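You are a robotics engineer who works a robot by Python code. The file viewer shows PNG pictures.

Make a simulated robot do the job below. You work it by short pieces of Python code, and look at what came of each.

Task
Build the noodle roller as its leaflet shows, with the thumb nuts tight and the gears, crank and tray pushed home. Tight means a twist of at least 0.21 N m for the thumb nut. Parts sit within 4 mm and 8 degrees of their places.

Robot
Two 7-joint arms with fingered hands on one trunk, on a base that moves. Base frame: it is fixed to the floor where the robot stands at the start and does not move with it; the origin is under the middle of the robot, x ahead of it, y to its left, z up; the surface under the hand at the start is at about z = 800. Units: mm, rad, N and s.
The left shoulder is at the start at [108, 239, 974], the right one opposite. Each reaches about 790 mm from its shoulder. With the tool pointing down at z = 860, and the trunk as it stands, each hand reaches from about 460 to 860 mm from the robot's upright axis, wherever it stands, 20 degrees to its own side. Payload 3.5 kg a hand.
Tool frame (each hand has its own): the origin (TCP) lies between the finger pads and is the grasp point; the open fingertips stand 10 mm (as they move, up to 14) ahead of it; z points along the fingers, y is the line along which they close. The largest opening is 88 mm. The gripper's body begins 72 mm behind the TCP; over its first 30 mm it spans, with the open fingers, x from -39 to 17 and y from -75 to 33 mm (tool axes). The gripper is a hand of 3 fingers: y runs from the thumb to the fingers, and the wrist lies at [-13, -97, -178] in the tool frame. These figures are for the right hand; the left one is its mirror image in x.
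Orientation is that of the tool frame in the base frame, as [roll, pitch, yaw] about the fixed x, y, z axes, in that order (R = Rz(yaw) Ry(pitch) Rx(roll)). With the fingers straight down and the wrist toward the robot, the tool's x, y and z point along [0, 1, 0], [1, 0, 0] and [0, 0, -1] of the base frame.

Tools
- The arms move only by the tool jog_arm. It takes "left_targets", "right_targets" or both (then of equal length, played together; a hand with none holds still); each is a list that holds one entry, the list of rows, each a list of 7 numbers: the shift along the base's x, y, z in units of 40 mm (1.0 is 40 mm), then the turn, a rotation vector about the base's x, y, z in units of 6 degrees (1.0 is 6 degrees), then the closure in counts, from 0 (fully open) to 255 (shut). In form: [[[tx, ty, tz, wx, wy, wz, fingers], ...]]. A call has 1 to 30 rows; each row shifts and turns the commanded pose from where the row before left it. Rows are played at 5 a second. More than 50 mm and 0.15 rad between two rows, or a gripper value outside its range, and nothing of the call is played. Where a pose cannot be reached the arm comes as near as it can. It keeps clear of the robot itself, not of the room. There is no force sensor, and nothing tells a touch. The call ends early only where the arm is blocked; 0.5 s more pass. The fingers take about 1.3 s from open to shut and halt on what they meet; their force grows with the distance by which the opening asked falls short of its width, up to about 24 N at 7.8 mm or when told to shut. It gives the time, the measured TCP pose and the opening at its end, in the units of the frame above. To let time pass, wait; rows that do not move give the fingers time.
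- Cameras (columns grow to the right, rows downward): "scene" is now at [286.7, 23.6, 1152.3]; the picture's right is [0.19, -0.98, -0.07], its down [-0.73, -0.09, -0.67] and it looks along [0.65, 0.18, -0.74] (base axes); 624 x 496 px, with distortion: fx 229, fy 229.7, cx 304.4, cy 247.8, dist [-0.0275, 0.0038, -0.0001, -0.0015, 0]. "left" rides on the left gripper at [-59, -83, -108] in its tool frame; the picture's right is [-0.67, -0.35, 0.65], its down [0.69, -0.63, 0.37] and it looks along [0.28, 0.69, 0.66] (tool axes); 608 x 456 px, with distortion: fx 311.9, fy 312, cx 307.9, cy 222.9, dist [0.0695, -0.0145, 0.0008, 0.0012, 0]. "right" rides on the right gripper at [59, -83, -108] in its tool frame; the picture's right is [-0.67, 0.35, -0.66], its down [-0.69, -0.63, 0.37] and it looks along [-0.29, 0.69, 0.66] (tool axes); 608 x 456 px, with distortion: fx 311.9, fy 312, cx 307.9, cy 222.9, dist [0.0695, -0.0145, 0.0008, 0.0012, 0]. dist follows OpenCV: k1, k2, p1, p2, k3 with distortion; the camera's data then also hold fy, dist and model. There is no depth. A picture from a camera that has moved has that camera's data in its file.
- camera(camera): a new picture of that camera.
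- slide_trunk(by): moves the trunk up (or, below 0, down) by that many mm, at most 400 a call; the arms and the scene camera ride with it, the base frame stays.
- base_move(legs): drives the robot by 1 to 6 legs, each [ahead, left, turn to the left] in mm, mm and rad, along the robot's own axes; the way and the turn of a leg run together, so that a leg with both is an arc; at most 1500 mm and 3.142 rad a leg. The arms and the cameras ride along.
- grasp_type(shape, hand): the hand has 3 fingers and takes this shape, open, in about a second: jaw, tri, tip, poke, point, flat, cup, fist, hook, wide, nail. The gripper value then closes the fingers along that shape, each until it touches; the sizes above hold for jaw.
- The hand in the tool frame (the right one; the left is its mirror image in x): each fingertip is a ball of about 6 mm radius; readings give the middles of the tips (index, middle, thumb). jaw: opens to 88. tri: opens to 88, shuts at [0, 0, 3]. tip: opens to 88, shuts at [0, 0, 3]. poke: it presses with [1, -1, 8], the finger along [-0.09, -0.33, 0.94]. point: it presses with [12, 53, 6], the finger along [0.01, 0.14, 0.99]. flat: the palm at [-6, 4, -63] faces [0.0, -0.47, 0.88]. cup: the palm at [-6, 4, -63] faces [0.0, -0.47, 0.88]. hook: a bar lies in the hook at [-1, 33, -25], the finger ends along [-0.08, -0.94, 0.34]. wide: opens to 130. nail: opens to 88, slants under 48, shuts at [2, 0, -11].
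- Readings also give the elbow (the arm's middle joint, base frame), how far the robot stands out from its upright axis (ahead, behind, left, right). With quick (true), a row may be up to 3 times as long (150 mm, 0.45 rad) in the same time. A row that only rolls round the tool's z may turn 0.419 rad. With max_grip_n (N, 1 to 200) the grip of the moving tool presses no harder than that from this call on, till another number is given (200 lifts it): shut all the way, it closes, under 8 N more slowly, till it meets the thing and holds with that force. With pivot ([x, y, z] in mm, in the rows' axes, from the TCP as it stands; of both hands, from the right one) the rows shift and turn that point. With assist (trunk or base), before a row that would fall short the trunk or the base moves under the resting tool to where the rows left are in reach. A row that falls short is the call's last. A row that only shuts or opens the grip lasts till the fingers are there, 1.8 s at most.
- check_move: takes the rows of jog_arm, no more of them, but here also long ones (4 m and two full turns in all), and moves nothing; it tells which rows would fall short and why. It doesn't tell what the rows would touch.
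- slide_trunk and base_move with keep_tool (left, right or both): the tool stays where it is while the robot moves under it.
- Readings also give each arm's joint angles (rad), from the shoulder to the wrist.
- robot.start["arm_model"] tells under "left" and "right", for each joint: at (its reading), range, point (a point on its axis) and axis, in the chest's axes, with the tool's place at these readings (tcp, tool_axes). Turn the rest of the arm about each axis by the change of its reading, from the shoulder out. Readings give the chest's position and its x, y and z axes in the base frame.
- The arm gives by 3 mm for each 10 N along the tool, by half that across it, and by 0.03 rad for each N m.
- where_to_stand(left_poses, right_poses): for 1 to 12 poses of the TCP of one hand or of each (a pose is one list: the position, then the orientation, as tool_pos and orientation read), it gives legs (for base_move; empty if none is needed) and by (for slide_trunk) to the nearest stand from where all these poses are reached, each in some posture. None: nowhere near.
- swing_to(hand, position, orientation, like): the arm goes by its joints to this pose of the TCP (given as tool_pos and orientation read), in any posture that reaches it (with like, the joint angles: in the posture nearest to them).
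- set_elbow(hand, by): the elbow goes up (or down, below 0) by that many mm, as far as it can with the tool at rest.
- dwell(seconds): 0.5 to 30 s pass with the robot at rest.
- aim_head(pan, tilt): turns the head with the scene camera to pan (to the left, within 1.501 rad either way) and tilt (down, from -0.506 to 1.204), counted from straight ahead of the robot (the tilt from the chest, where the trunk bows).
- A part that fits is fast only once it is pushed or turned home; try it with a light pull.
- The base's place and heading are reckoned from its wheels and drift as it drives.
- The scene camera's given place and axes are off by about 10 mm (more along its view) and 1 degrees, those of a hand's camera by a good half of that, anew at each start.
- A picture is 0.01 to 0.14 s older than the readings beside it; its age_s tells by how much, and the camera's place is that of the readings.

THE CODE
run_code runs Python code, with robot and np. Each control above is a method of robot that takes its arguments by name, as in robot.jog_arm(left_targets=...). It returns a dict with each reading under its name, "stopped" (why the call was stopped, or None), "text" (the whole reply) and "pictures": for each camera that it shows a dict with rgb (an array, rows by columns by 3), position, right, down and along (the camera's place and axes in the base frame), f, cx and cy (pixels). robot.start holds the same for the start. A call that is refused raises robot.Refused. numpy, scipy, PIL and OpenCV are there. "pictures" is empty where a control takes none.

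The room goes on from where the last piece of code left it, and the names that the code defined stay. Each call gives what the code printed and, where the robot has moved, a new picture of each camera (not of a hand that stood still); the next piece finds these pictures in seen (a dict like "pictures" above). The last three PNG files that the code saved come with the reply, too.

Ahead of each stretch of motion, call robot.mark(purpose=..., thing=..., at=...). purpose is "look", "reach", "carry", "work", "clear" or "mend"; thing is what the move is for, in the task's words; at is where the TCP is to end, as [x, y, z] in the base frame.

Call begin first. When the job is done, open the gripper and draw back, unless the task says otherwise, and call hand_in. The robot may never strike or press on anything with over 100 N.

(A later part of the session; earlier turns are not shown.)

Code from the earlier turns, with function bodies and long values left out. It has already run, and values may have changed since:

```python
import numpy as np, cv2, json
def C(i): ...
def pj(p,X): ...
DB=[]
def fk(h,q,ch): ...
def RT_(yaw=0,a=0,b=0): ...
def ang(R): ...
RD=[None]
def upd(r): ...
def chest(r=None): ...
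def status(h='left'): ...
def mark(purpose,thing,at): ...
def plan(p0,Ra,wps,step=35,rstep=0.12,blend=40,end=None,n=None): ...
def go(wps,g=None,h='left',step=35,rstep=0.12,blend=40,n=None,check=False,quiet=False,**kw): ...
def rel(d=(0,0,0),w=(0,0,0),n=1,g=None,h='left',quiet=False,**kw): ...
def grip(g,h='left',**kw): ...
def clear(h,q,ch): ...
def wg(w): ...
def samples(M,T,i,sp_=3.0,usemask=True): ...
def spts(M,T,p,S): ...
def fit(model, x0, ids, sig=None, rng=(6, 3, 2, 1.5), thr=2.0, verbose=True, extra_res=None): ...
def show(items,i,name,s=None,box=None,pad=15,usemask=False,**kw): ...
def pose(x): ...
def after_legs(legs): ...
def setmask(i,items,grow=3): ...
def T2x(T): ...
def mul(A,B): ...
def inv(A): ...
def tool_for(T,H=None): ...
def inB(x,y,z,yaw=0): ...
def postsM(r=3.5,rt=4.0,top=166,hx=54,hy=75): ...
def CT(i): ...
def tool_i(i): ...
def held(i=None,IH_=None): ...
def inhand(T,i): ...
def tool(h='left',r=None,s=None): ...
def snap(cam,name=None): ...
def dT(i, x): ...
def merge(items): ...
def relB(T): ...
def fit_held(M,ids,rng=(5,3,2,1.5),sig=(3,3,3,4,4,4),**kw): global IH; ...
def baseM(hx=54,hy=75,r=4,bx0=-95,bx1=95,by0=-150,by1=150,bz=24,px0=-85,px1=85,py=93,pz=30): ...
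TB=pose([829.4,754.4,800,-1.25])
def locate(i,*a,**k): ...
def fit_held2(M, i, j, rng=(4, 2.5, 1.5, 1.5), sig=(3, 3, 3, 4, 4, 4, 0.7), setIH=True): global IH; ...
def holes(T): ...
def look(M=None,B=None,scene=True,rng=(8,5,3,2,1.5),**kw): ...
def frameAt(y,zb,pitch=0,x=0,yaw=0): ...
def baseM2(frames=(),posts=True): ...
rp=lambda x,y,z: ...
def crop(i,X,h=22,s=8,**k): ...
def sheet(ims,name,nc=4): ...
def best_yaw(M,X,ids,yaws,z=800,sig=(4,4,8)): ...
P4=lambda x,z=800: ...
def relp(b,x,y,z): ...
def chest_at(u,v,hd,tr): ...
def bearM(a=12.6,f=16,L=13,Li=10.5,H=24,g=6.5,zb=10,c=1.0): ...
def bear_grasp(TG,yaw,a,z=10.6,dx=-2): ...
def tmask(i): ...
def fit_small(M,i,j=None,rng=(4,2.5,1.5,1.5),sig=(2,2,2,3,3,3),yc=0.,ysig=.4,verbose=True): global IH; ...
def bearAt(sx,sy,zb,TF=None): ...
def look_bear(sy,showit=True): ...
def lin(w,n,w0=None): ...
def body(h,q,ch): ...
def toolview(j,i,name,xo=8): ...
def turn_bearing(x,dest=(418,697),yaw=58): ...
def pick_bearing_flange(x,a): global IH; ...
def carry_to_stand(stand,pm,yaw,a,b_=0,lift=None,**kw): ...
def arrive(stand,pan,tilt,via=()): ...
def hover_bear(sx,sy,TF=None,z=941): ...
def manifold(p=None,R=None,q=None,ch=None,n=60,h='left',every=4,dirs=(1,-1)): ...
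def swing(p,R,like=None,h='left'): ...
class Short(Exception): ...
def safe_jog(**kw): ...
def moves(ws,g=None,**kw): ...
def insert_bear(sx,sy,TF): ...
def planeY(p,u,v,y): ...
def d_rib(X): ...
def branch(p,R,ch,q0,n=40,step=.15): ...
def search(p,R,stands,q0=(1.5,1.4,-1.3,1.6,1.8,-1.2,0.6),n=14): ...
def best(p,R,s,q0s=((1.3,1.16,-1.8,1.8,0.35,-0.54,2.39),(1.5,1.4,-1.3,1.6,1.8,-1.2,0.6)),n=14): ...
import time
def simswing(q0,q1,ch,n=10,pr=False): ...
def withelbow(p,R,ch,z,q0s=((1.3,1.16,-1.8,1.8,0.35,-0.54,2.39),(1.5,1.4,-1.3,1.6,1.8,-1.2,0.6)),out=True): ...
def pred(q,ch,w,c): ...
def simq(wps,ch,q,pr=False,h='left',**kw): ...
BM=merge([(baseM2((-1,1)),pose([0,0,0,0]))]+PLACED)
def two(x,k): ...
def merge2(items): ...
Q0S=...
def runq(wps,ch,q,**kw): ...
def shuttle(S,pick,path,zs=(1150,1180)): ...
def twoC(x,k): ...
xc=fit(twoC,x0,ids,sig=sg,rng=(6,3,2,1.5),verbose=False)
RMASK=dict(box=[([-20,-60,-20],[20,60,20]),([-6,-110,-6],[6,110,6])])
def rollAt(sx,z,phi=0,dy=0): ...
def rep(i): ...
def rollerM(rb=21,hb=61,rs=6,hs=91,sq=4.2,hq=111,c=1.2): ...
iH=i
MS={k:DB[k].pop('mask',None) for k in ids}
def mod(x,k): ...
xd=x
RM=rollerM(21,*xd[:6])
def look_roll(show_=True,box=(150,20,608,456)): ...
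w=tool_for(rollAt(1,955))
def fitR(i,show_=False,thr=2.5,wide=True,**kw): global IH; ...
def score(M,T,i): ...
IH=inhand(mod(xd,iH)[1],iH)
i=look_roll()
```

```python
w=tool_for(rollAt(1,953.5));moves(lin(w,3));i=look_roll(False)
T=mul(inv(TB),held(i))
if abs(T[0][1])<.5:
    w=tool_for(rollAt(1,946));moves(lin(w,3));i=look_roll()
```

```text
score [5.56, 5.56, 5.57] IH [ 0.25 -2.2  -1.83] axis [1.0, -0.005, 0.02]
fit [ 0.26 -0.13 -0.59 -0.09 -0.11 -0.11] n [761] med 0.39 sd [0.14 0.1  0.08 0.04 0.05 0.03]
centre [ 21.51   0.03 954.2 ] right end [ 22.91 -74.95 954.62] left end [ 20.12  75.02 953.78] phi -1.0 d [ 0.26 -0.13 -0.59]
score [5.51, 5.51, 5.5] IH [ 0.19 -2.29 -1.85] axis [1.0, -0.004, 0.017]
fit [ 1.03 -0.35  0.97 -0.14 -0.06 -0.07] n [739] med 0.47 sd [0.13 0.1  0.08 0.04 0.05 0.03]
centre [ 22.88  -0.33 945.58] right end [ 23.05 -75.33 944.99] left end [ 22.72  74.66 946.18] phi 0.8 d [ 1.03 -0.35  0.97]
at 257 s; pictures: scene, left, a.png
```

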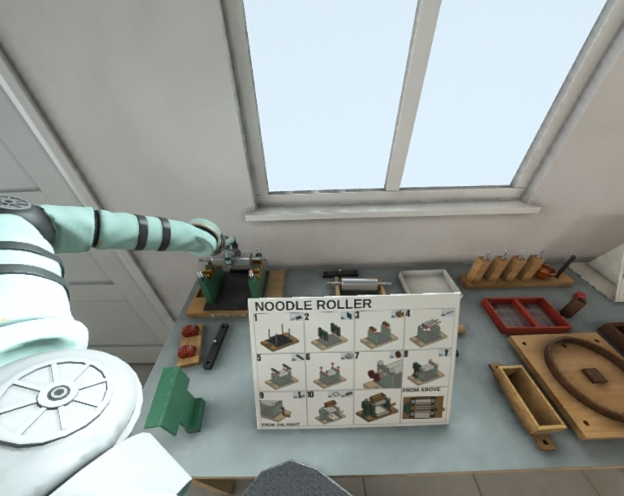

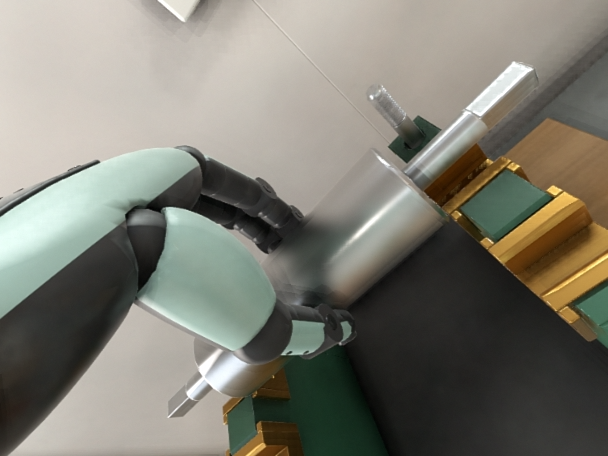

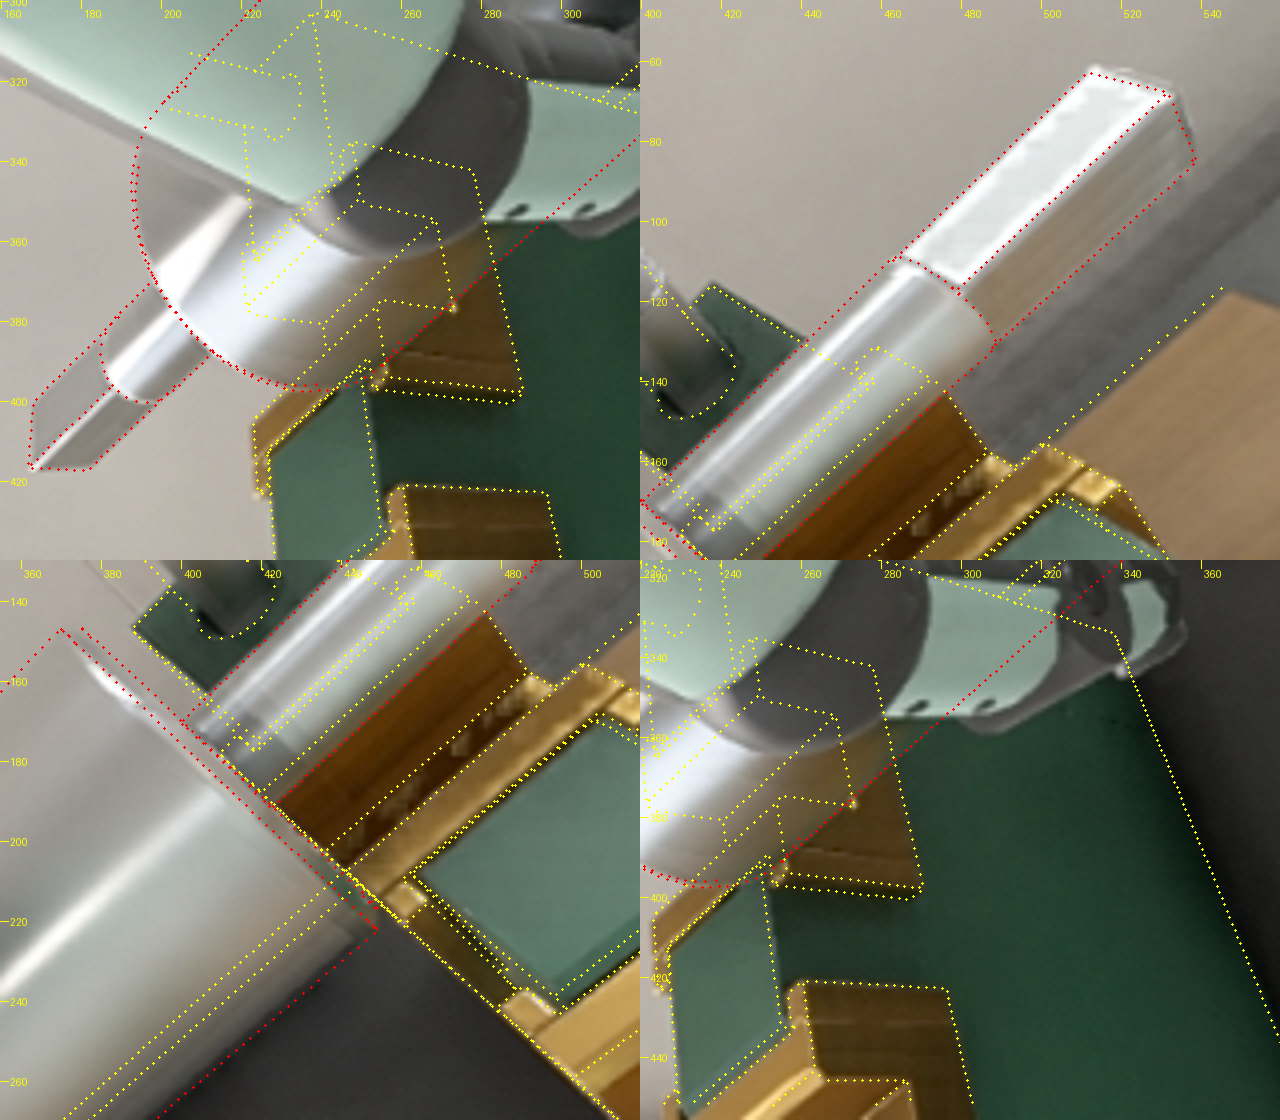

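```python
w=tool_for(rollAt(1,927.5,dy=-.1));moves(lin(w,5));i=look_roll()
```

```text
score [6.06, 6.07, 6.07] IH [ 0.33 -2.34 -1.93] axis [1.0, -0.013, 0.015]
fit [ 0.08 -0.94 -0.27 -0.21 -0.04 -0.13] n [695] med 0.38 sd [0.11 0.08 0.06 0.04 0.04 0.03]
centre [ 22.21   0.33 926.38] right end [ 22.51 -74.67 926.51] left end [ 21.9   75.33 926.25] phi 0.1 d [ 0.08 -0.94 -0.27]
at 258 s; pictures: scene, left, a.png
```

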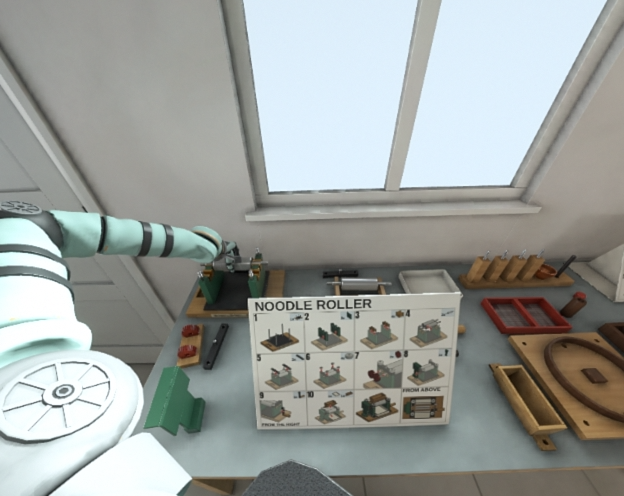

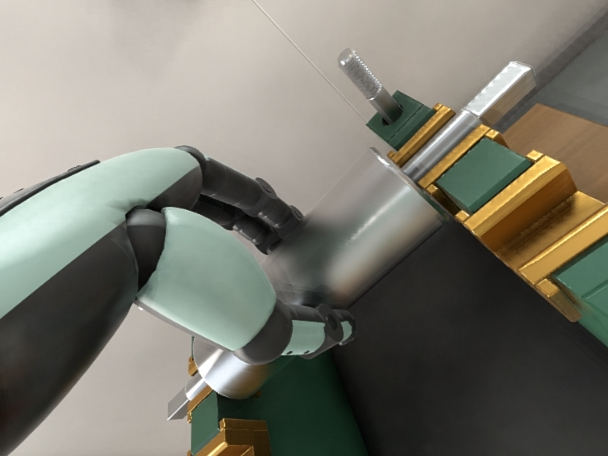

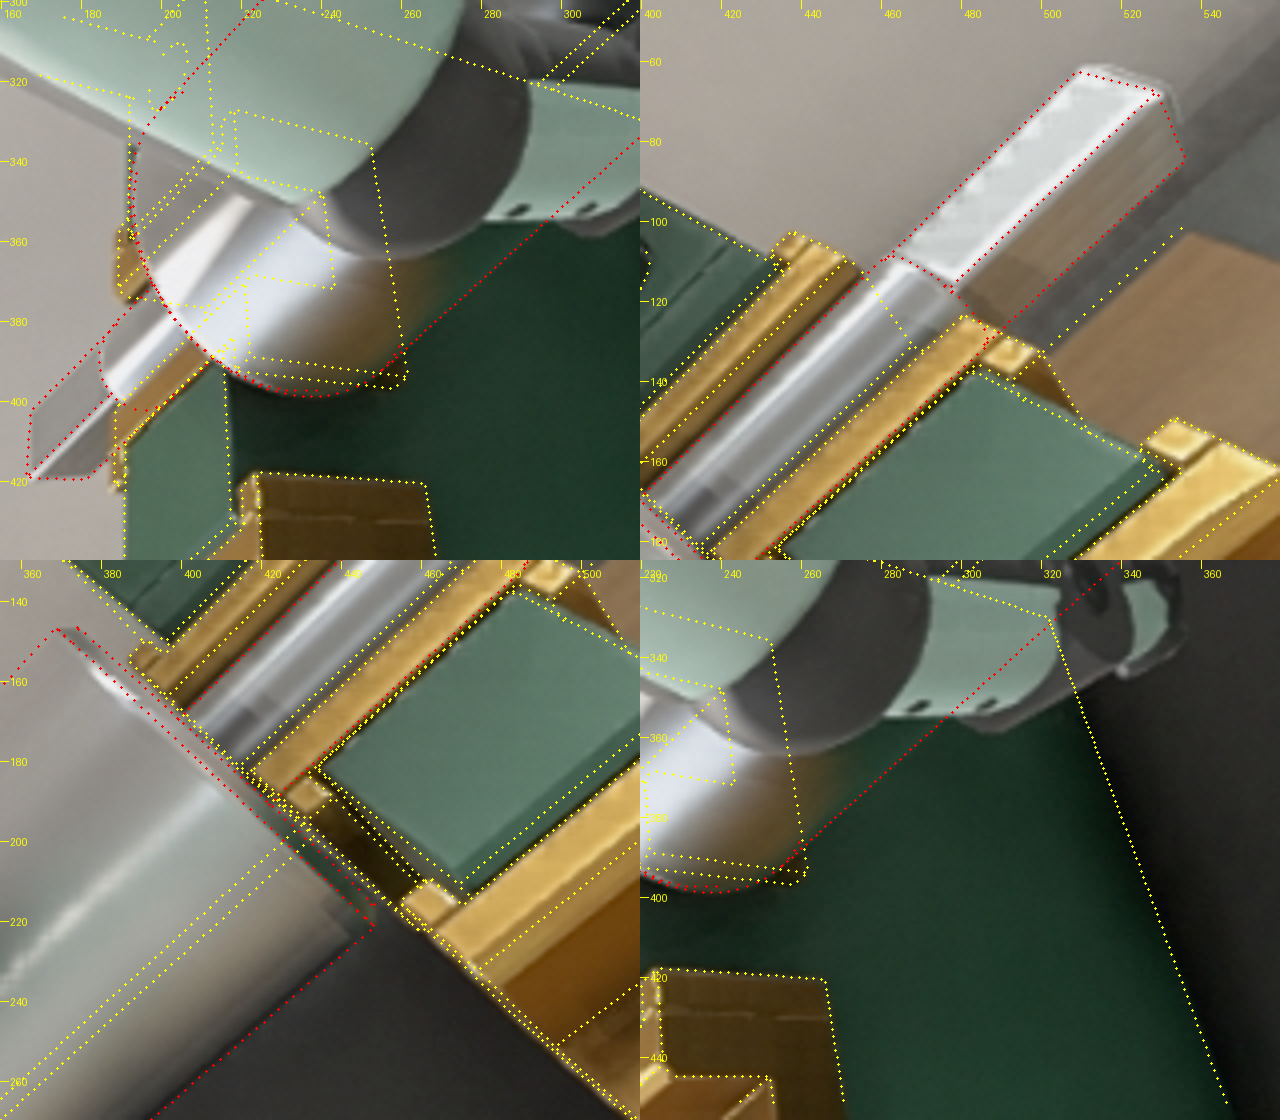

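```python
rel((0,0,-2.7),n=1)
p,R=tool();mark("clear","roller",p+[0,0,90])
grip(wg(60))
i=snap('left');IH=inhand(rollAt(1,923.7),i);i=look_roll(False);TRrear=held(i)
ch=chest();q0=np.array(RD[0]['left_joint angles'])
TR2=pose([*xc[5:8],xc[8],12,0])
for bb in (-20,-26):
  pk2=(TR2[0],RT_(-3.3,0,bb))
  for S in [(168,484,-55,-289),(170,470,-48,-289),(170,430,-48,-289),(170,450,-52,-260)]:
    c2=chest_at(*S);print(bb,S)
    for a in branch(*pk2,c2,Q0S[0],12,.15)[::2]:
        if a[2]>.1 and a[3]>25: print('     ',a[0],a[1].round(),'%.2f'%a[2],a[3])
```

```text
left tcp [854.11 755.11 922.2 ] ang [-1.82  0.86 -6.28] w 28.8 q [0.991, 1.676, -1.489, 1.728, 0.848, -0.707, 1.705] elb [ 553.  917. 1255.] rob [168.32 529.8  -31.74] tr [-290.0, 165.0] t 258.4  
left tcp [854.77 753.34 921.6 ] ang [-1.82  0.86 -6.28] w 62.3 q [0.991, 1.67, -1.489, 1.717, 0.852, -0.703, 1.698] elb [ 557.  914. 1255.] rob [168.32 529.8  -31.74] tr [-290.0, 165.0] t 260.3  
score [5.47, 5.46, 4.68] IH [ 0.39 -3.68 -2.75] axis [1.0, -0.012, 0.014]
fit [ 0.6  -1.29  1.11 -0.14  0.   -0.06] n [722] med 0.42 sd [0.11 0.07 0.06 0.03 0.04 0.03]
centre [ 21.25   0.28 924.16] right end [ 21.25 -74.72 924.22] left end [ 21.25  75.28 924.11] phi -3.6 d [ 0.6  -1.29  1.11]
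-20 (168, 484, -55, -289)
      [ 1.15  1.16 -1.84  1.61  0.74 -1.44  2.77] [ 688.  553. 1178.] 0.23 54
      [ 1.29  1.12 -2.07  1.61  0.77 -1.39  2.87] [ 687.  528. 1197.] 0.13 54
      [ 1.07  1.18 -1.73  1.61  0.71 -1.47  2.72] [ 687.  564. 1168.] 0.28 54
      [ 0.92  1.18 -1.5   1.61  0.67 -1.5   2.62] [ 683.  584. 1146.] 0.39 45
      [ 0.76  1.16 -1.27  1.61  0.62 -1.53  2.51] [ 676.  601. 1123.] 0.49 26
-20 (170, 470, -48, -289)
      [ 1.2   1.04 -1.84  1.54  0.73 -1.41  2.69] [ 675.  562. 1169.] 0.31 48
      [ 1.34  0.99 -2.07  1.54  0.77 -1.36  2.8 ] [ 675.  536. 1191.] 0.20 48
      [ 1.2   1.04 -1.84  1.54  0.73 -1.41  2.69] [ 675.  562. 1169.] 0.31 48
      [ 1.05  1.06 -1.62  1.54  0.68 -1.46  2.58] [ 672.  583. 1146.] 0.42 42
-20 (170, 430, -48, -289)
      [ 1.15  1.14 -1.84  1.64  0.65 -1.41  2.72] [ 678.  555. 1176.] 0.28 49
      [ 1.3   1.1  -2.06  1.63  0.69 -1.37  2.83] [ 680.  530. 1196.] 0.17 50
      [ 1.15  1.14 -1.84  1.64  0.65 -1.41  2.72] [ 678.  555. 1176.] 0.28 49
      [ 1.    1.16 -1.61  1.64  0.62 -1.44  2.61] [ 673.  576. 1154.] 0.39 46
      [ 0.84  1.15 -1.39  1.64  0.57 -1.47  2.5 ] [ 665.  594. 1131.] 0.50 27
-20 (170, 450, -52, -260)
      [ 1.22  1.28 -1.85  1.78  0.72 -1.48  2.76] [ 694.  559. 1172.] 0.25 56
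      [ 1.38  1.24 -2.07  1.78  0.75 -1.44  2.85] [ 695.  536. 1191.] 0.15 57
      [ 1.22  1.28 -1.85  1.78  0.72 -1.48  2.76] [ 694.  559. 1172.] 0.25 56
      [ 1.05  1.29 -1.62  1.78  0.7  -1.52  2.66] [ 691.  579. 1151.] 0.34 41
-26 (168, 484, -55, -289)
      [ 1.08  1.13 -1.79  1.61  0.67 -1.59  2.85] [ 685.  554. 1160.] 0.15 47
      [ 1.08  1.13 -1.79  1.61  0.67 -1.59  2.85] [ 685.  554. 1160.] 0.15 47
      [ 0.92  1.15 -1.56  1.61  0.61 -1.61  2.74] [ 681.  576. 1139.] 0.26 40
-26 (170, 470, -48, -289)
      [ 1.13  1.01 -1.78  1.54  0.65 -1.55  2.77] [ 672.  565. 1151.] 0.23 40
      [ 1.27  0.97 -2.01  1.54  0.72 -1.51  2.88] [ 673.  540. 1173.] 0.12 40
      [ 1.05  1.02 -1.67  1.54  0.61 -1.56  2.71] [ 670.  576. 1139.] 0.29 36
-26 (170, 430, -48, -289)
      [ 1.08  1.12 -1.78  1.64  0.58 -1.55  2.8 ] [ 675.  558. 1158.] 0.20 41
      [ 1.08  1.12 -1.78  1.64  0.58 -1.55  2.8 ] [ 675.  558. 1158.] 0.20 41
      [ 0.93  1.13 -1.56  1.64  0.53 -1.56  2.68] [ 668.  579. 1136.] 0.32 32
-26 (170, 450, -52, -260)
      [ 1.14  1.25 -1.79  1.78  0.66 -1.63  2.84] [ 693.  560. 1154.] 0.16 43
      [ 1.14  1.25 -1.79  1.78  0.66 -1.63  2.84] [ 693.  560. 1154.] 0.16 43
      [ 0.98  1.26 -1.56  1.78  0.62 -1.65  2.74] [ 688.  580. 1134.] 0.26 28
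at 260 s; pictures: scene, left
```

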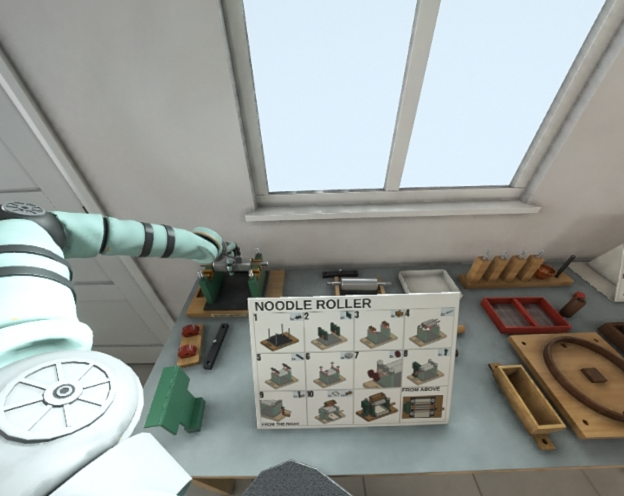

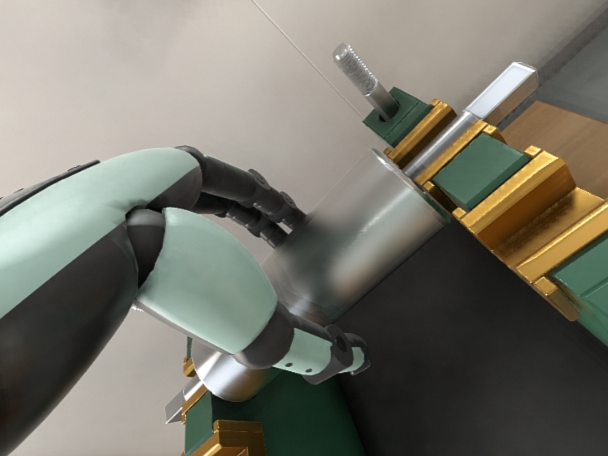

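```python
p,R=tool();Rk=RT_(-3.3,0,-25);pk2=(TR2[0]-Rk[:,2]*1.3-Rk[:,0]*.7+Rk[:,1]*1,Rk);hk2=(pk2[0]+[0,0,10]-45*Rk[:,2],Rk)
qa=simq([(p+[0,0,40],R),(np.array([815,700,1020.]),RT_(10,0,-5))],ch,q0)
for S in [(170,470,-50,-289),(168,484,-55,-289)]:
    c2=chest_at(*S);t,Rr,_,_=fk('left',qa,c2);print(S,t,ang(Rr),clear('left',qa,c2))
    qb=simq([hk2,pk2],c2,qa)
    qc=simq([(pk2[0]+[0,0,30],Rk),(np.array([835,400,1018.]),RT_(-10,0,-20))],c2,qb)
    for S2 in [(170,530,-32,-289),(170,560,-22,-289),(170,590,-25,-289),(150,590,-15,-289)]:
        c3=chest_at(*S2);t,Rr,_,_=fk('left',qc,c3);print('  ->',S2,t,ang(Rr))
        simq([(np.array([807,754,1015.]),RT_(-1,0,-44)),(np.array([807,754,924.]),RT_(-1,0,-44))],c3,qc)
```

```text
err 0.0 margin 0.54 j4 {'sill': 69, 'asm': -2} end [ 1.22  1.73 -1.41  1.98  1.24 -1.27  1.93] elb [ 546.  913. 1286.]
(170, 470, -50, -289) [ 838.37  423.75 1018.88] [-8.25  0.06 -4.95] {'leaf': 135, 'wall': 106, 'sill': 76, 'table': 252, 'guard': 281, 'rib': 171, 'asm': 234}
  err 0.1 margin 0.34 j7 {'leaf': 33, 'table': 61} end [ 0.97  1.08 -1.56  1.58  0.6  -1.57  2.66] elb [ 673.  583. 1134.]
  err 0.1 margin 0.34 j7 {'leaf': 37, 'table': 68} end [ 1.19  1.67 -1.46  2.09  0.88 -1.42  2.27] elb [ 658.  698. 1273.]
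  -> (170, 530, -32, -289) [ 824.08  668.92 1018.  ] [  8.  -0. -20.]
  err 0.0 margin 0.05 j7 {'leaf': 59, 'guard': 64, 'asm': -23} end [ 0.76  1.62 -1.65  1.99 -0.1  -1.54  2.95] elb [ 550.  919. 1222.]
  -> (170, 560, -22, -289) [ 790.02  810.39 1018.  ] [ 18.  -0. -20.]
  err 0.0 margin 0.32 j7 {'guard': 64, 'asm': -23} end [ 0.89  1.36 -1.55  1.9  -0.06 -1.45  2.68] elb [ 525.  963. 1178.]
  -> (170, 590, -25, -289) [ 802.28  807.6  1018.  ] [ 15.  -0. -20.]
  err 0.0 margin 0.29 j7 {'guard': 64, 'asm': -23} end [ 0.89  1.36 -1.56  1.94  0.02 -1.55  2.71] elb [ 547.  973. 1177.]
  -> (150, 590, -15, -289) [ 734.89  914.09 1018.  ] [ 25.  -0. -20.]
  err 0.0 margin 0.42 j4 {'guard': 60, 'asm': -23} end [ 1.01  1.12 -1.53  1.72 -0.03 -1.35  2.53] elb [ 499.  975. 1150.]
(168, 484, -55, -289) [ 829.8   379.68 1018.88] [-13.25   0.06  -4.95] {'leaf': 124, 'wall': 114, 'sill': 84, 'table': 252, 'guard': 286, 'rib': 179, 'asm': 258}
  err 0.1 margin 0.27 j7 {'leaf': 37, 'table': 61} end [ 0.94  1.15 -1.56  1.61  0.63 -1.59  2.73] elb [ 682.  576. 1143.]
  err 0.1 margin 0.28 j7 {'leaf': 46, 'table': 68} end [ 1.15  1.76 -1.46  2.13  0.88 -1.41  2.31] elb [ 662.  693. 1284.]
  -> (170, 530, -32, -289) [ 816.8  713.3 1018. ] [ 13.  -0. -20.]
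  err 0.0 margin 0.05 j7 {'guard': 64, 'asm': -23} end [ 0.77  1.62 -1.66  1.99 -0.1  -1.54  2.95] elb [ 550.  919. 1222.]
  -> (170, 560, -22, -289) [ 775.14  852.83 1018.  ] [ 23.  -0. -20.]
  err 0.0 margin 0.32 j7 {'guard': 64, 'asm': -23} end [ 0.89  1.36 -1.55  1.9  -0.06 -1.45  2.68] elb [ 525.  963. 1178.]
  -> (170, 590, -25, -289) [ 789.64  850.75 1018.  ] [ 20.  -0. -20.]
  err 0.0 margin 0.29 j7 {'guard': 64, 'asm': -23} end [ 0.89  1.36 -1.56  1.94  0.02 -1.56  2.71] elb [ 547.  973. 1177.]
  -> (150, 590, -15, -289) [ 714.95  954.39 1018.  ] [ 30.  -0. -20.]
  err 0.0 margin 0.38 j4 {'guard': 60, 'asm': -23} end [ 1.01  1.12 -1.53  1.72 -0.03 -1.35  2.53] elb [ 499.  975. 1150.]
at 260 s; pictures: none, as the robot has not moved
```

```python
go([(p+[0,0,45],R),(np.array([815,700,1020.]),RT_(10,0,-5))],step=32,blend=25,g=wg(53))
mark("reach","roller",pk2[0])
j=arrive((168,484,-55),None,None);status()
q=np.array(RD[0]['left_joint angles']);simq([hk2,pk2],chest(),q)
go([hk2],step=28)
i=snap('left');x=fit(lambda x,k:(RM,mul(TR2,pose(x))),np.zeros(6),[i],sig=[3,3,3,.5,4,.5],rng=(8,5,3,2,1.5));TR2i=mul(TR2,pose(x));print(T2x(TR2i),clear('left',np.array(RD[0]['left_joint angles']),chest()))
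show([(RM,TR2i)],i,'a.png',box=(150,20,608,456),s=2.6,gamma=.8,usemask=True)
```

```text
left tcp [ 813.71  700.58 1020.7 ] ang [10.1   0.06 -5.31] w 52.8 q [1.189, 1.744, -1.367, 2.004, 1.234, -1.29, 1.95] elb [ 545.  916. 1288.] rob [168.32 529.8  -31.74] tr [-290.0, 165.0] t 262.0  
robot [166.15 488.6  -55.18] None
at [166.54 488.04 -55.11] n 444
left tcp [ 827.87  385.12 1020.5 ] ang [-13.27   0.17  -5.42] w 52.8 q [1.189, 1.744, -1.367, 2.004, 1.234, -1.288, 1.948] elb [ 666.  689. 1287.] rob [166.54 488.04 -55.11] tr [-290.0, 165.0] t 264.2  
  err 0.1 margin 0.30 j7 {'leaf': 36, 'table': 61} end [ 0.92  1.14 -1.53  1.6   0.62 -1.59  2.7 ] elb [ 679.  579. 1139.]
left tcp [816.68 343.51 880.9 ] ang [ -3.53  -0.17 -25.01] w 52.9 q [0.934, 1.25, -1.466, 1.817, 0.728, -1.752, 2.719] elb [ 689.  601. 1169.] rob [166.56 488.13 -55.11] tr [-290.0, 165.0] t 265.9  
fit [-0.13 -1.34  0.65  0.03 -3.4  -0.06] n [335] med 0.10 sd [0.12 0.05 0.07 0.1  0.78 0.06]
[836.67 339.81 829.15  -3.28   8.6   -0.05] {'leaf': 31, 'wall': 152, 'sill': 138, 'table': 112, 'guard': 260, 'rib': 72, 'asm': 165}
at 266 s; pictures: scene, right, left, a.png
```

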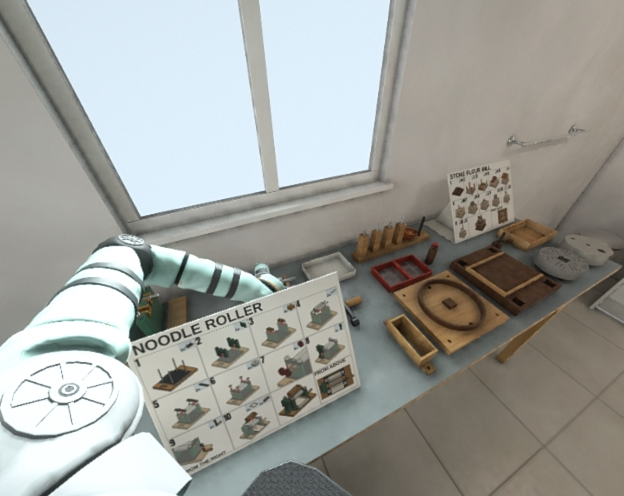

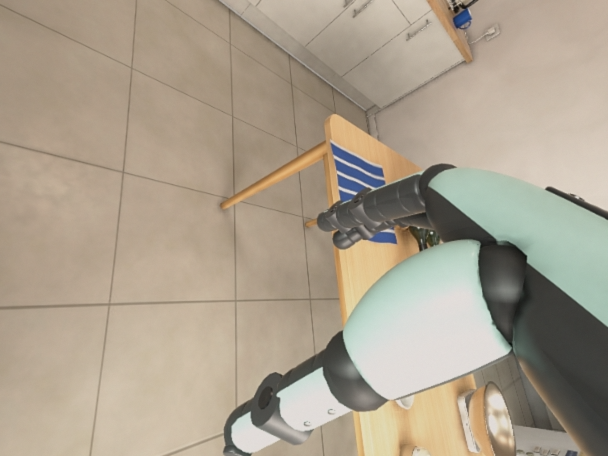

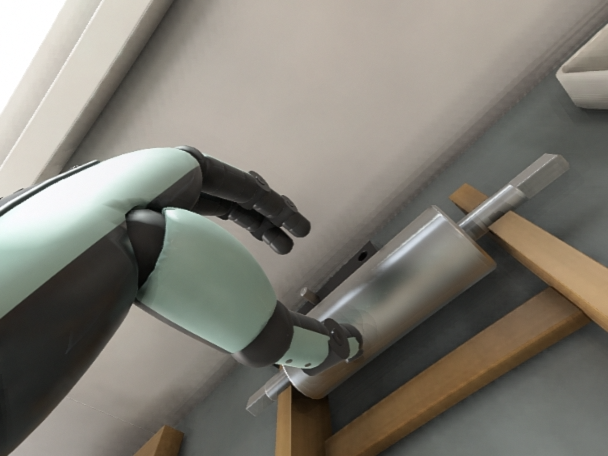

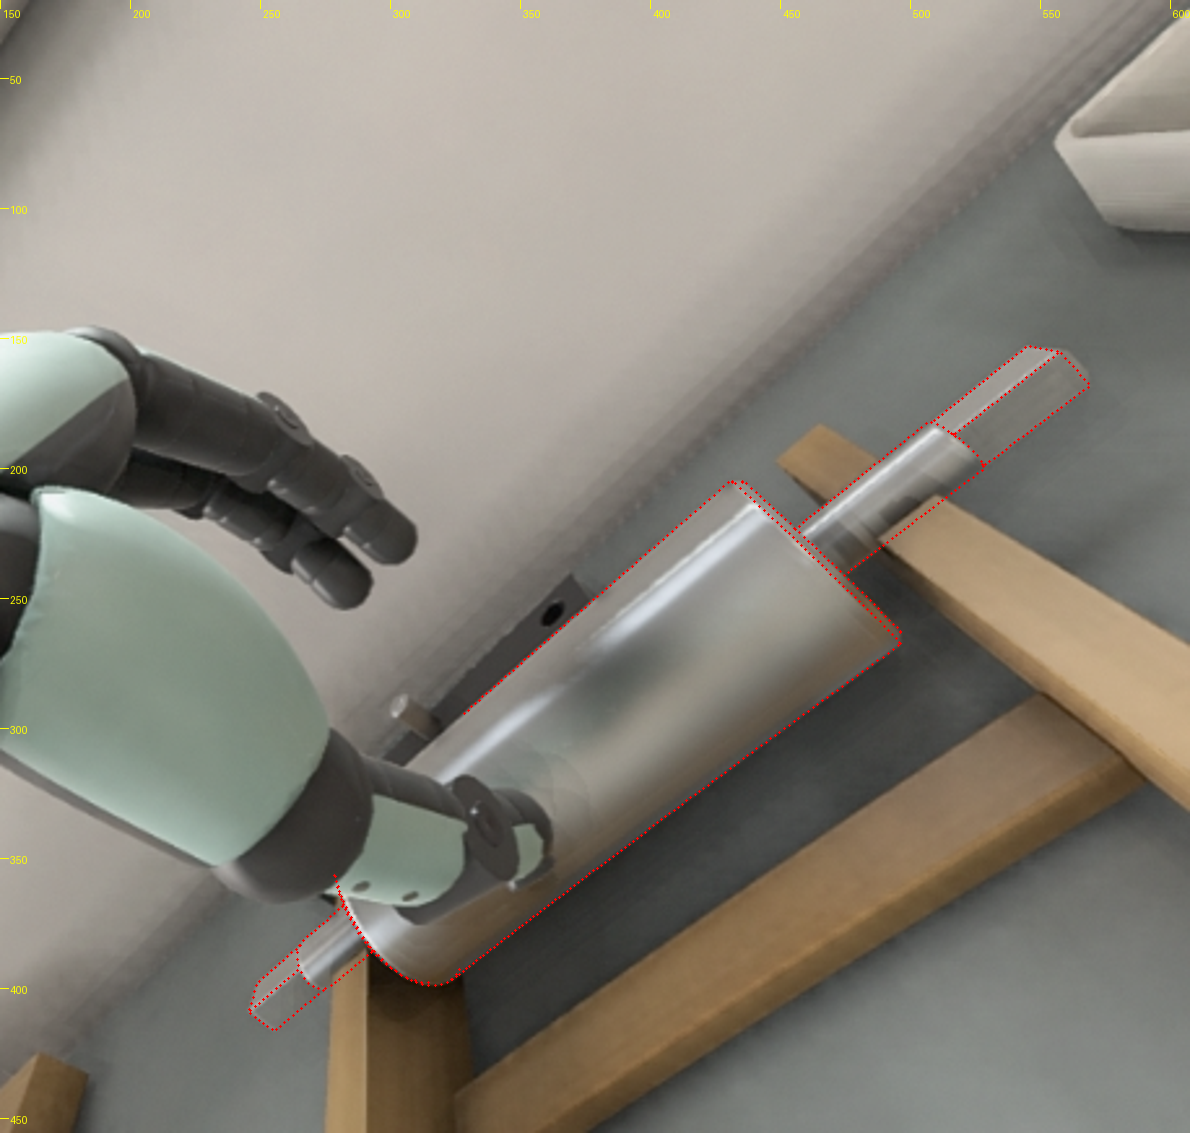

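```python
Rk=RT_(-3.3,0,-27);wk=(TR2i[0]-Rk[:,2]*1.8-Rk[:,0]*.3+Rk[:,1]*1.0,Rk)
go([(wk[0]-26*Rk[:,2],Rk),(wk[0]-5*Rk[:,2],Rk),wk],step=12,blend=8)
i=snap('left');IH=inhand(TR2i,i);fitR(i,wide=False);print(T2x(held(i)),RD[0]['left_fingertips'])
show([(RM,held(i))],i,'a.png',box=(150,20,608,456),s=2.2,gamma=.8,usemask=True)
```

```text
left tcp [836.99 340.52 833.1 ] ang [ -3.36   0.4  -26.56] w 52.9 q [0.904, 1.141, -1.524, 1.613, 0.609, -1.637, 2.726] elb [ 680.  580. 1138.] rob [166.56 488.13 -55.11] tr [-290.0, 165.0] t 267.6  
score [5.1] IH [-0.22 -2.43  1.99] axis [1.0, -0.004, 0.004]
[836.07 341.   829.21  -3.29   8.22   0.12] [[-5.1, 32.7, 2.7], [8.9, 31.7, 2.4], [0.1, -32.3, 3.1]]
at 268 s; pictures: scene, left, a.png
```

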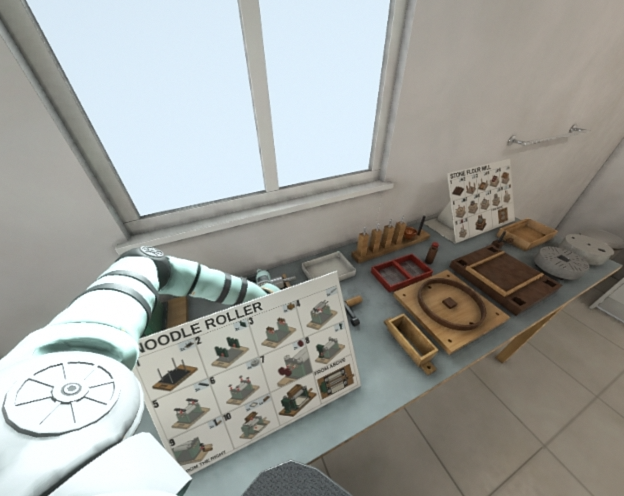

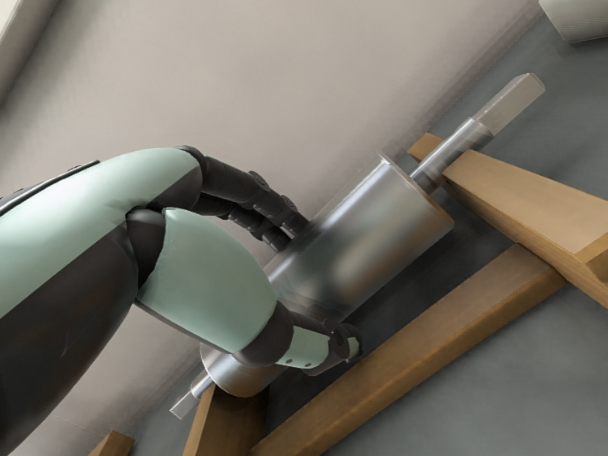

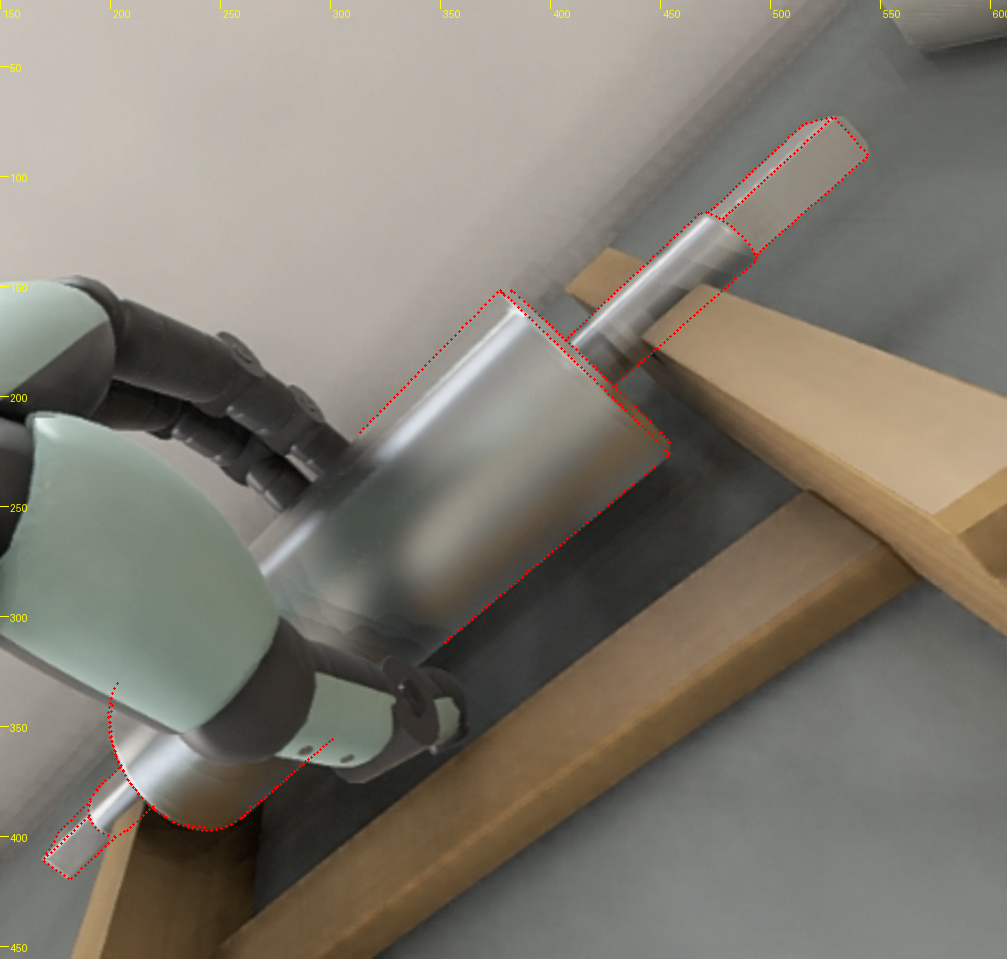

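```python
p,R=tool();rel(R[:,2]*1.0-R[:,1]*.7,g=255,max_grip_n=20);print(RD[0]['left_fingertips'])
i=snap('left');IH=inhand(TR2i,i);fitR(i)
mark("carry","roller",[807,754,924])
rel((2,0,26),n=3)
i=snap('left');fitR(i);print(RD[0]['left_fingertips'],T2x(held(i)))
show([(RM,held(i))],i,'a.png',box=(150,20,608,456),s=2.2,gamma=.8,usemask=True)
```

```text
left tcp [836.56 340.4  829.6 ] ang [ -3.36   0.4  -26.56] w 42.2 q [0.902, 1.136, -1.524, 1.609, 0.607, -1.637, 2.728] elb [ 681.  582. 1135.] rob [166.56 488.13 -55.11] tr [-290.0, 165.0] t 268.2  
[[-5.0, 26.8, 3.2], [9.3, 25.8, 3.2], [-0.4, -28.0, 3.1]]
score [5.35, 5.36, 5.37] IH [ 0.15 -1.34  0.87] axis [1.0, -0.003, 0.004]
left tcp [838.78 339.75 857.  ] ang [ -3.36   0.4  -26.56] w 30.5 q [0.922, 1.194, -1.491, 1.682, 0.648, -1.667, 2.698] elb [ 682.  588. 1156.] rob [166.56 488.13 -55.11] tr [-290.0, 165.0] t 269.3  
score [4.61, 4.41, 4.6] IH [ 0.39 -2.98  3.74] axis [0.999, -0.012, 0.043]
[[-5.1, 19.9, 2.3], [8.6, 20.5, 2.6], [-0.4, -27.0, 3.3]] [837.81 340.59 849.75  -4.12   6.72  -2.19]
at 269 s; pictures: scene, left, a.png
```

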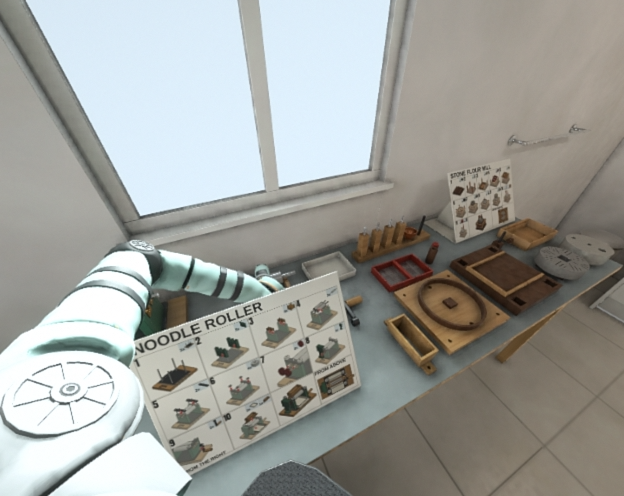

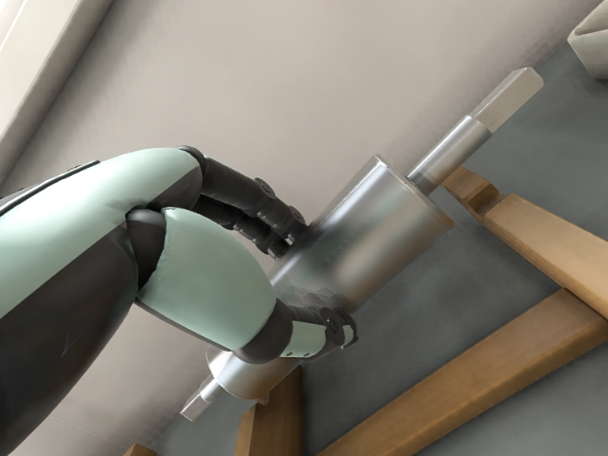

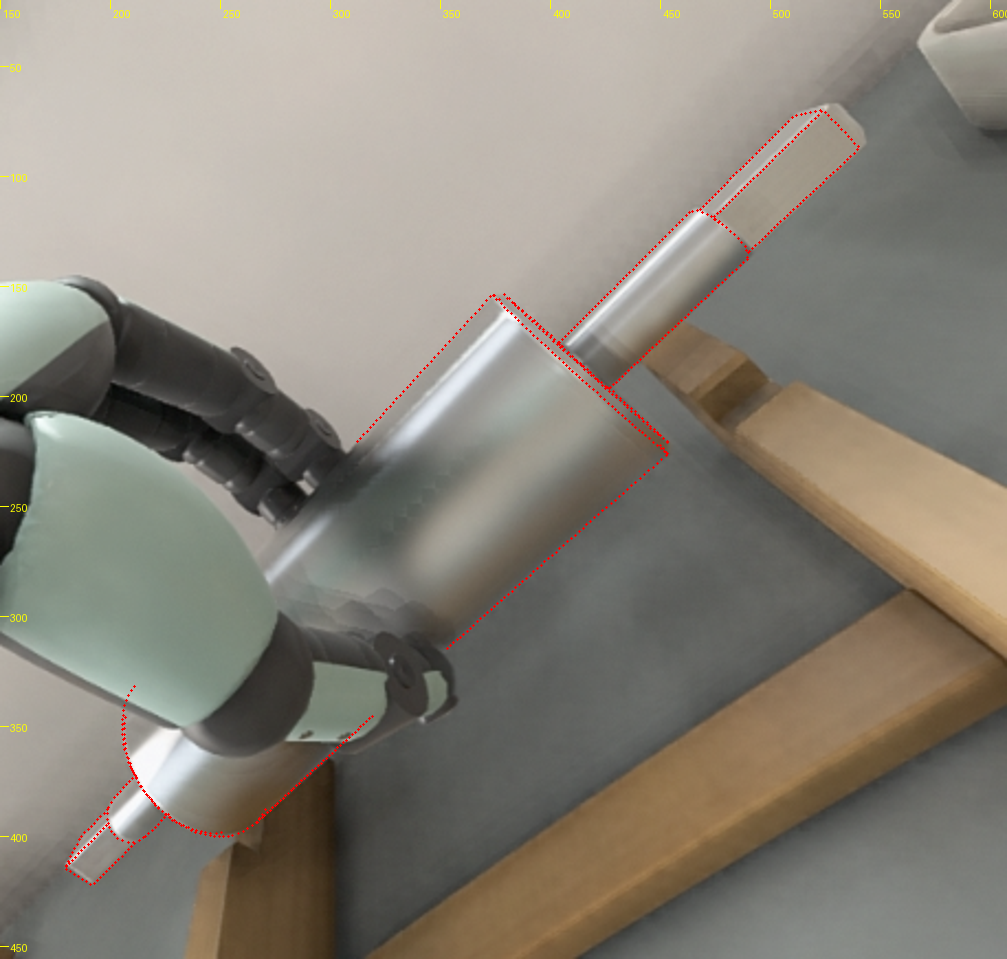

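```python
upd(robot.dwell(seconds=1.5));status();i=snap('left');fitR(i);print(RD[0]['left_fingertips'],T2x(held(i)))
```

```text
left tcp [839.17 339.67 856.8 ] ang [ -3.3    0.34 -26.56] w 30.5 q [0.92, 1.194, -1.491, 1.682, 0.646, -1.667, 2.698] elb [ 682.  588. 1156.] rob [166.56 488.13 -55.11] tr [-290.0, 165.0] t 270.8  
score [4.68, 4.68, 4.68] IH [ 0.44 -2.91  3.86] axis [0.999, -0.013, 0.04]
[[-5.1, 19.9, 2.3], [8.6, 20.5, 2.6], [-0.4, -27.0, 3.3]] [838.31 340.46 849.49  -3.96   5.95  -2.09]
at 271 s; pictures: scene
```

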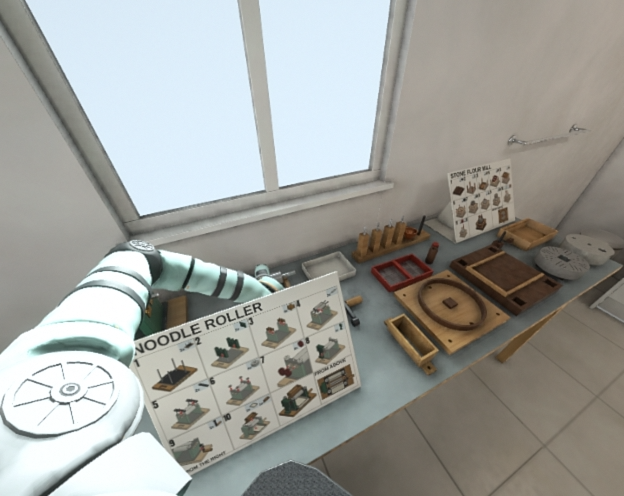

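```python
via=(np.array([838,395,1018.]),RT_(-12,0,-25));p,R=tool()
qc=simq([(p+[5,5,40],R),via],chest(),np.array(RD[0]['left_joint angles']))
S2=(170,545,-24);c3=chest_at(*S2,-289);t,Rr,_,_=fk('left',qc,c3);print(t,ang(Rr))
simq([(np.array([807,754,1015.]),RT_(-1,0,-42)),(np.array([807,754,924.]),RT_(-1,0,-42))],c3,qc)
go([(p+[5,5,40],R),via],step=26)
i=snap('left');fitR(i)
assert IH[0][2]<6
j=arrive(S2,None,None);status();i=snap('left');fitR(i);print(T2x(held(i)))
```

```text
err 0.0 margin 0.31 j7 {'leaf': 45} end [ 1.07  1.73 -1.42  2.13  0.75 -1.44  2.38] elb [ 665.  693. 1276.]
[ 792.14  811.73 1015.85] [ 19.07   0.08 -24.97]
  err 0.0 margin 0.32 j7 {'guard': 69, 'asm': -22} end [ 0.82  1.45 -1.51  1.93 -0.07 -1.4   2.69] elb [ 523.  955. 1190.]
left tcp [ 838.71  394.86 1018.4 ] ang [-11.9  -0.  -25.3] w 30.8 q [1.04, 1.738, -1.374, 2.147, 0.756, -1.464, 2.379] elb [ 667.  697. 1275.] rob [166.56 488.13 -55.11] tr [-290.0, 165.0] t 273.4  
score [6.07, 6.07, 6.07] IH [ 0.22 -3.37  3.81] axis [0.998, -0.0, 0.065]
robot [170.31 546.96 -24.28] None
at [170.38 547.26 -24.48] n 382
left tcp [ 795.21  807.33 1018.8 ] ang [ 18.79   0.06 -25.3 ] w 30.8 q [1.038, 1.737, -1.374, 2.149, 0.756, -1.468, 2.382] elb [ 493.  980. 1278.] rob [170.38 547.26 -24.48] tr [-291.0, 164.0] t 275.8  
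score [5.77, 5.73, 5.62] IH [ 0.51 -3.11  4.32] axis [0.998, 0.001, 0.06]
[ 794.86  807.15 1013.87   17.04    7.     -3.07]
at 276 s; pictures: scene, right, left
```

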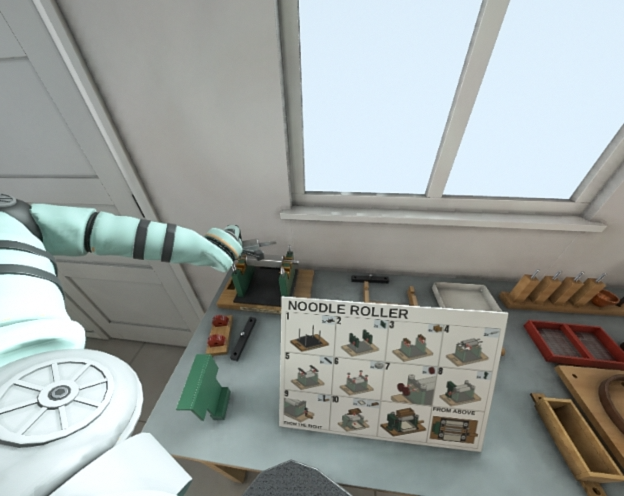

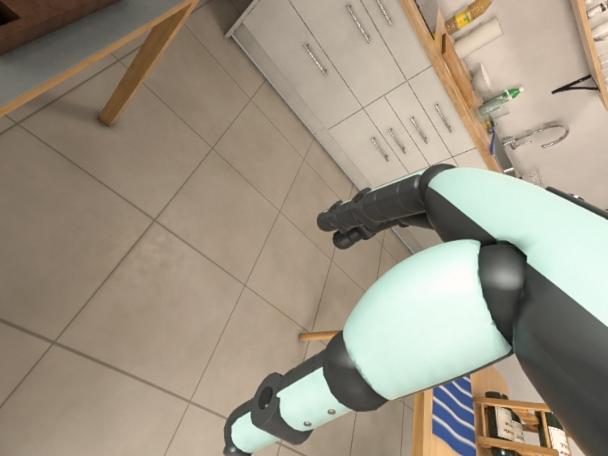

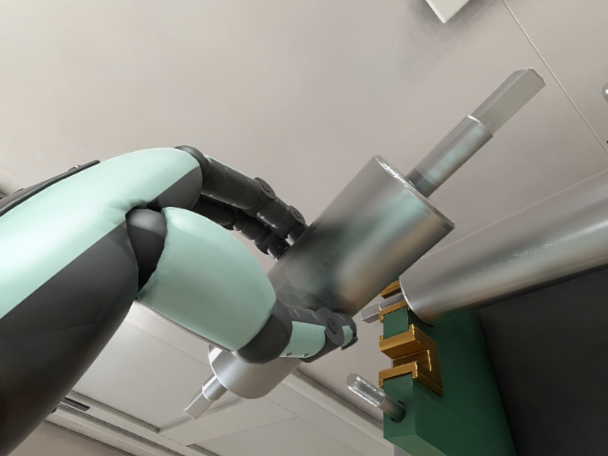

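```python
BM0=BM
BM=merge([(BM0,pose([0,0,0,0])),(dict(E=[],occ=[([0,-60.6,0],[0,60.6,0],21.8),([0,-110,0],[0,110,0],6.3)]),pose([22,0,124,0]))])
PH=-7
w=tool_for(rollAt(-1,963,PH));print(w[0],ang(w[1]))
p0,R0_=tool();moves(plan(p0,R0_,[(w[0]+[0,0,52],w[1]),(w[0]+[0,0,5],w[1])],step=22,rstep=.1,blend=25)+[w]);status()
i=look_roll(False);show([(RM,held(i)),(BM,TB)],i,'a.png',box=(150,20,608,456),s=2.6,gamma=.8)
```

```text
[806.68 754.13 968.29] [  0.97   2.65 -39.4 ]
left tcp [806.2  754.12 969.  ] ang [  0.98   2.41 -39.4 ] w 30.8 q [0.846, 1.557, -1.417, 2.072, 0.113, -1.407, 2.519] elb [ 517.  967. 1223.] rob [170.36 547.16 -24.48] tr [-291.0, 164.0] t 278.2  
score [5.43, 5.43, 5.43] IH [ 0.23 -3.53  4.54] axis [0.998, 0.001, 0.063]
fit [ 0.05  0.53 -1.34 -0.05 -0.02  0.04] n [670] med 0.23 sd [0.1  0.07 0.07 0.03 0.03 0.02]
centre [-23.19   0.14 961.77] right end [-23.47 -74.86 962.2 ] left end [-22.91  75.14 961.33] phi -6.1 d [ 0.05  0.53 -1.34]
at 278 s; pictures: scene, left, a.png
```

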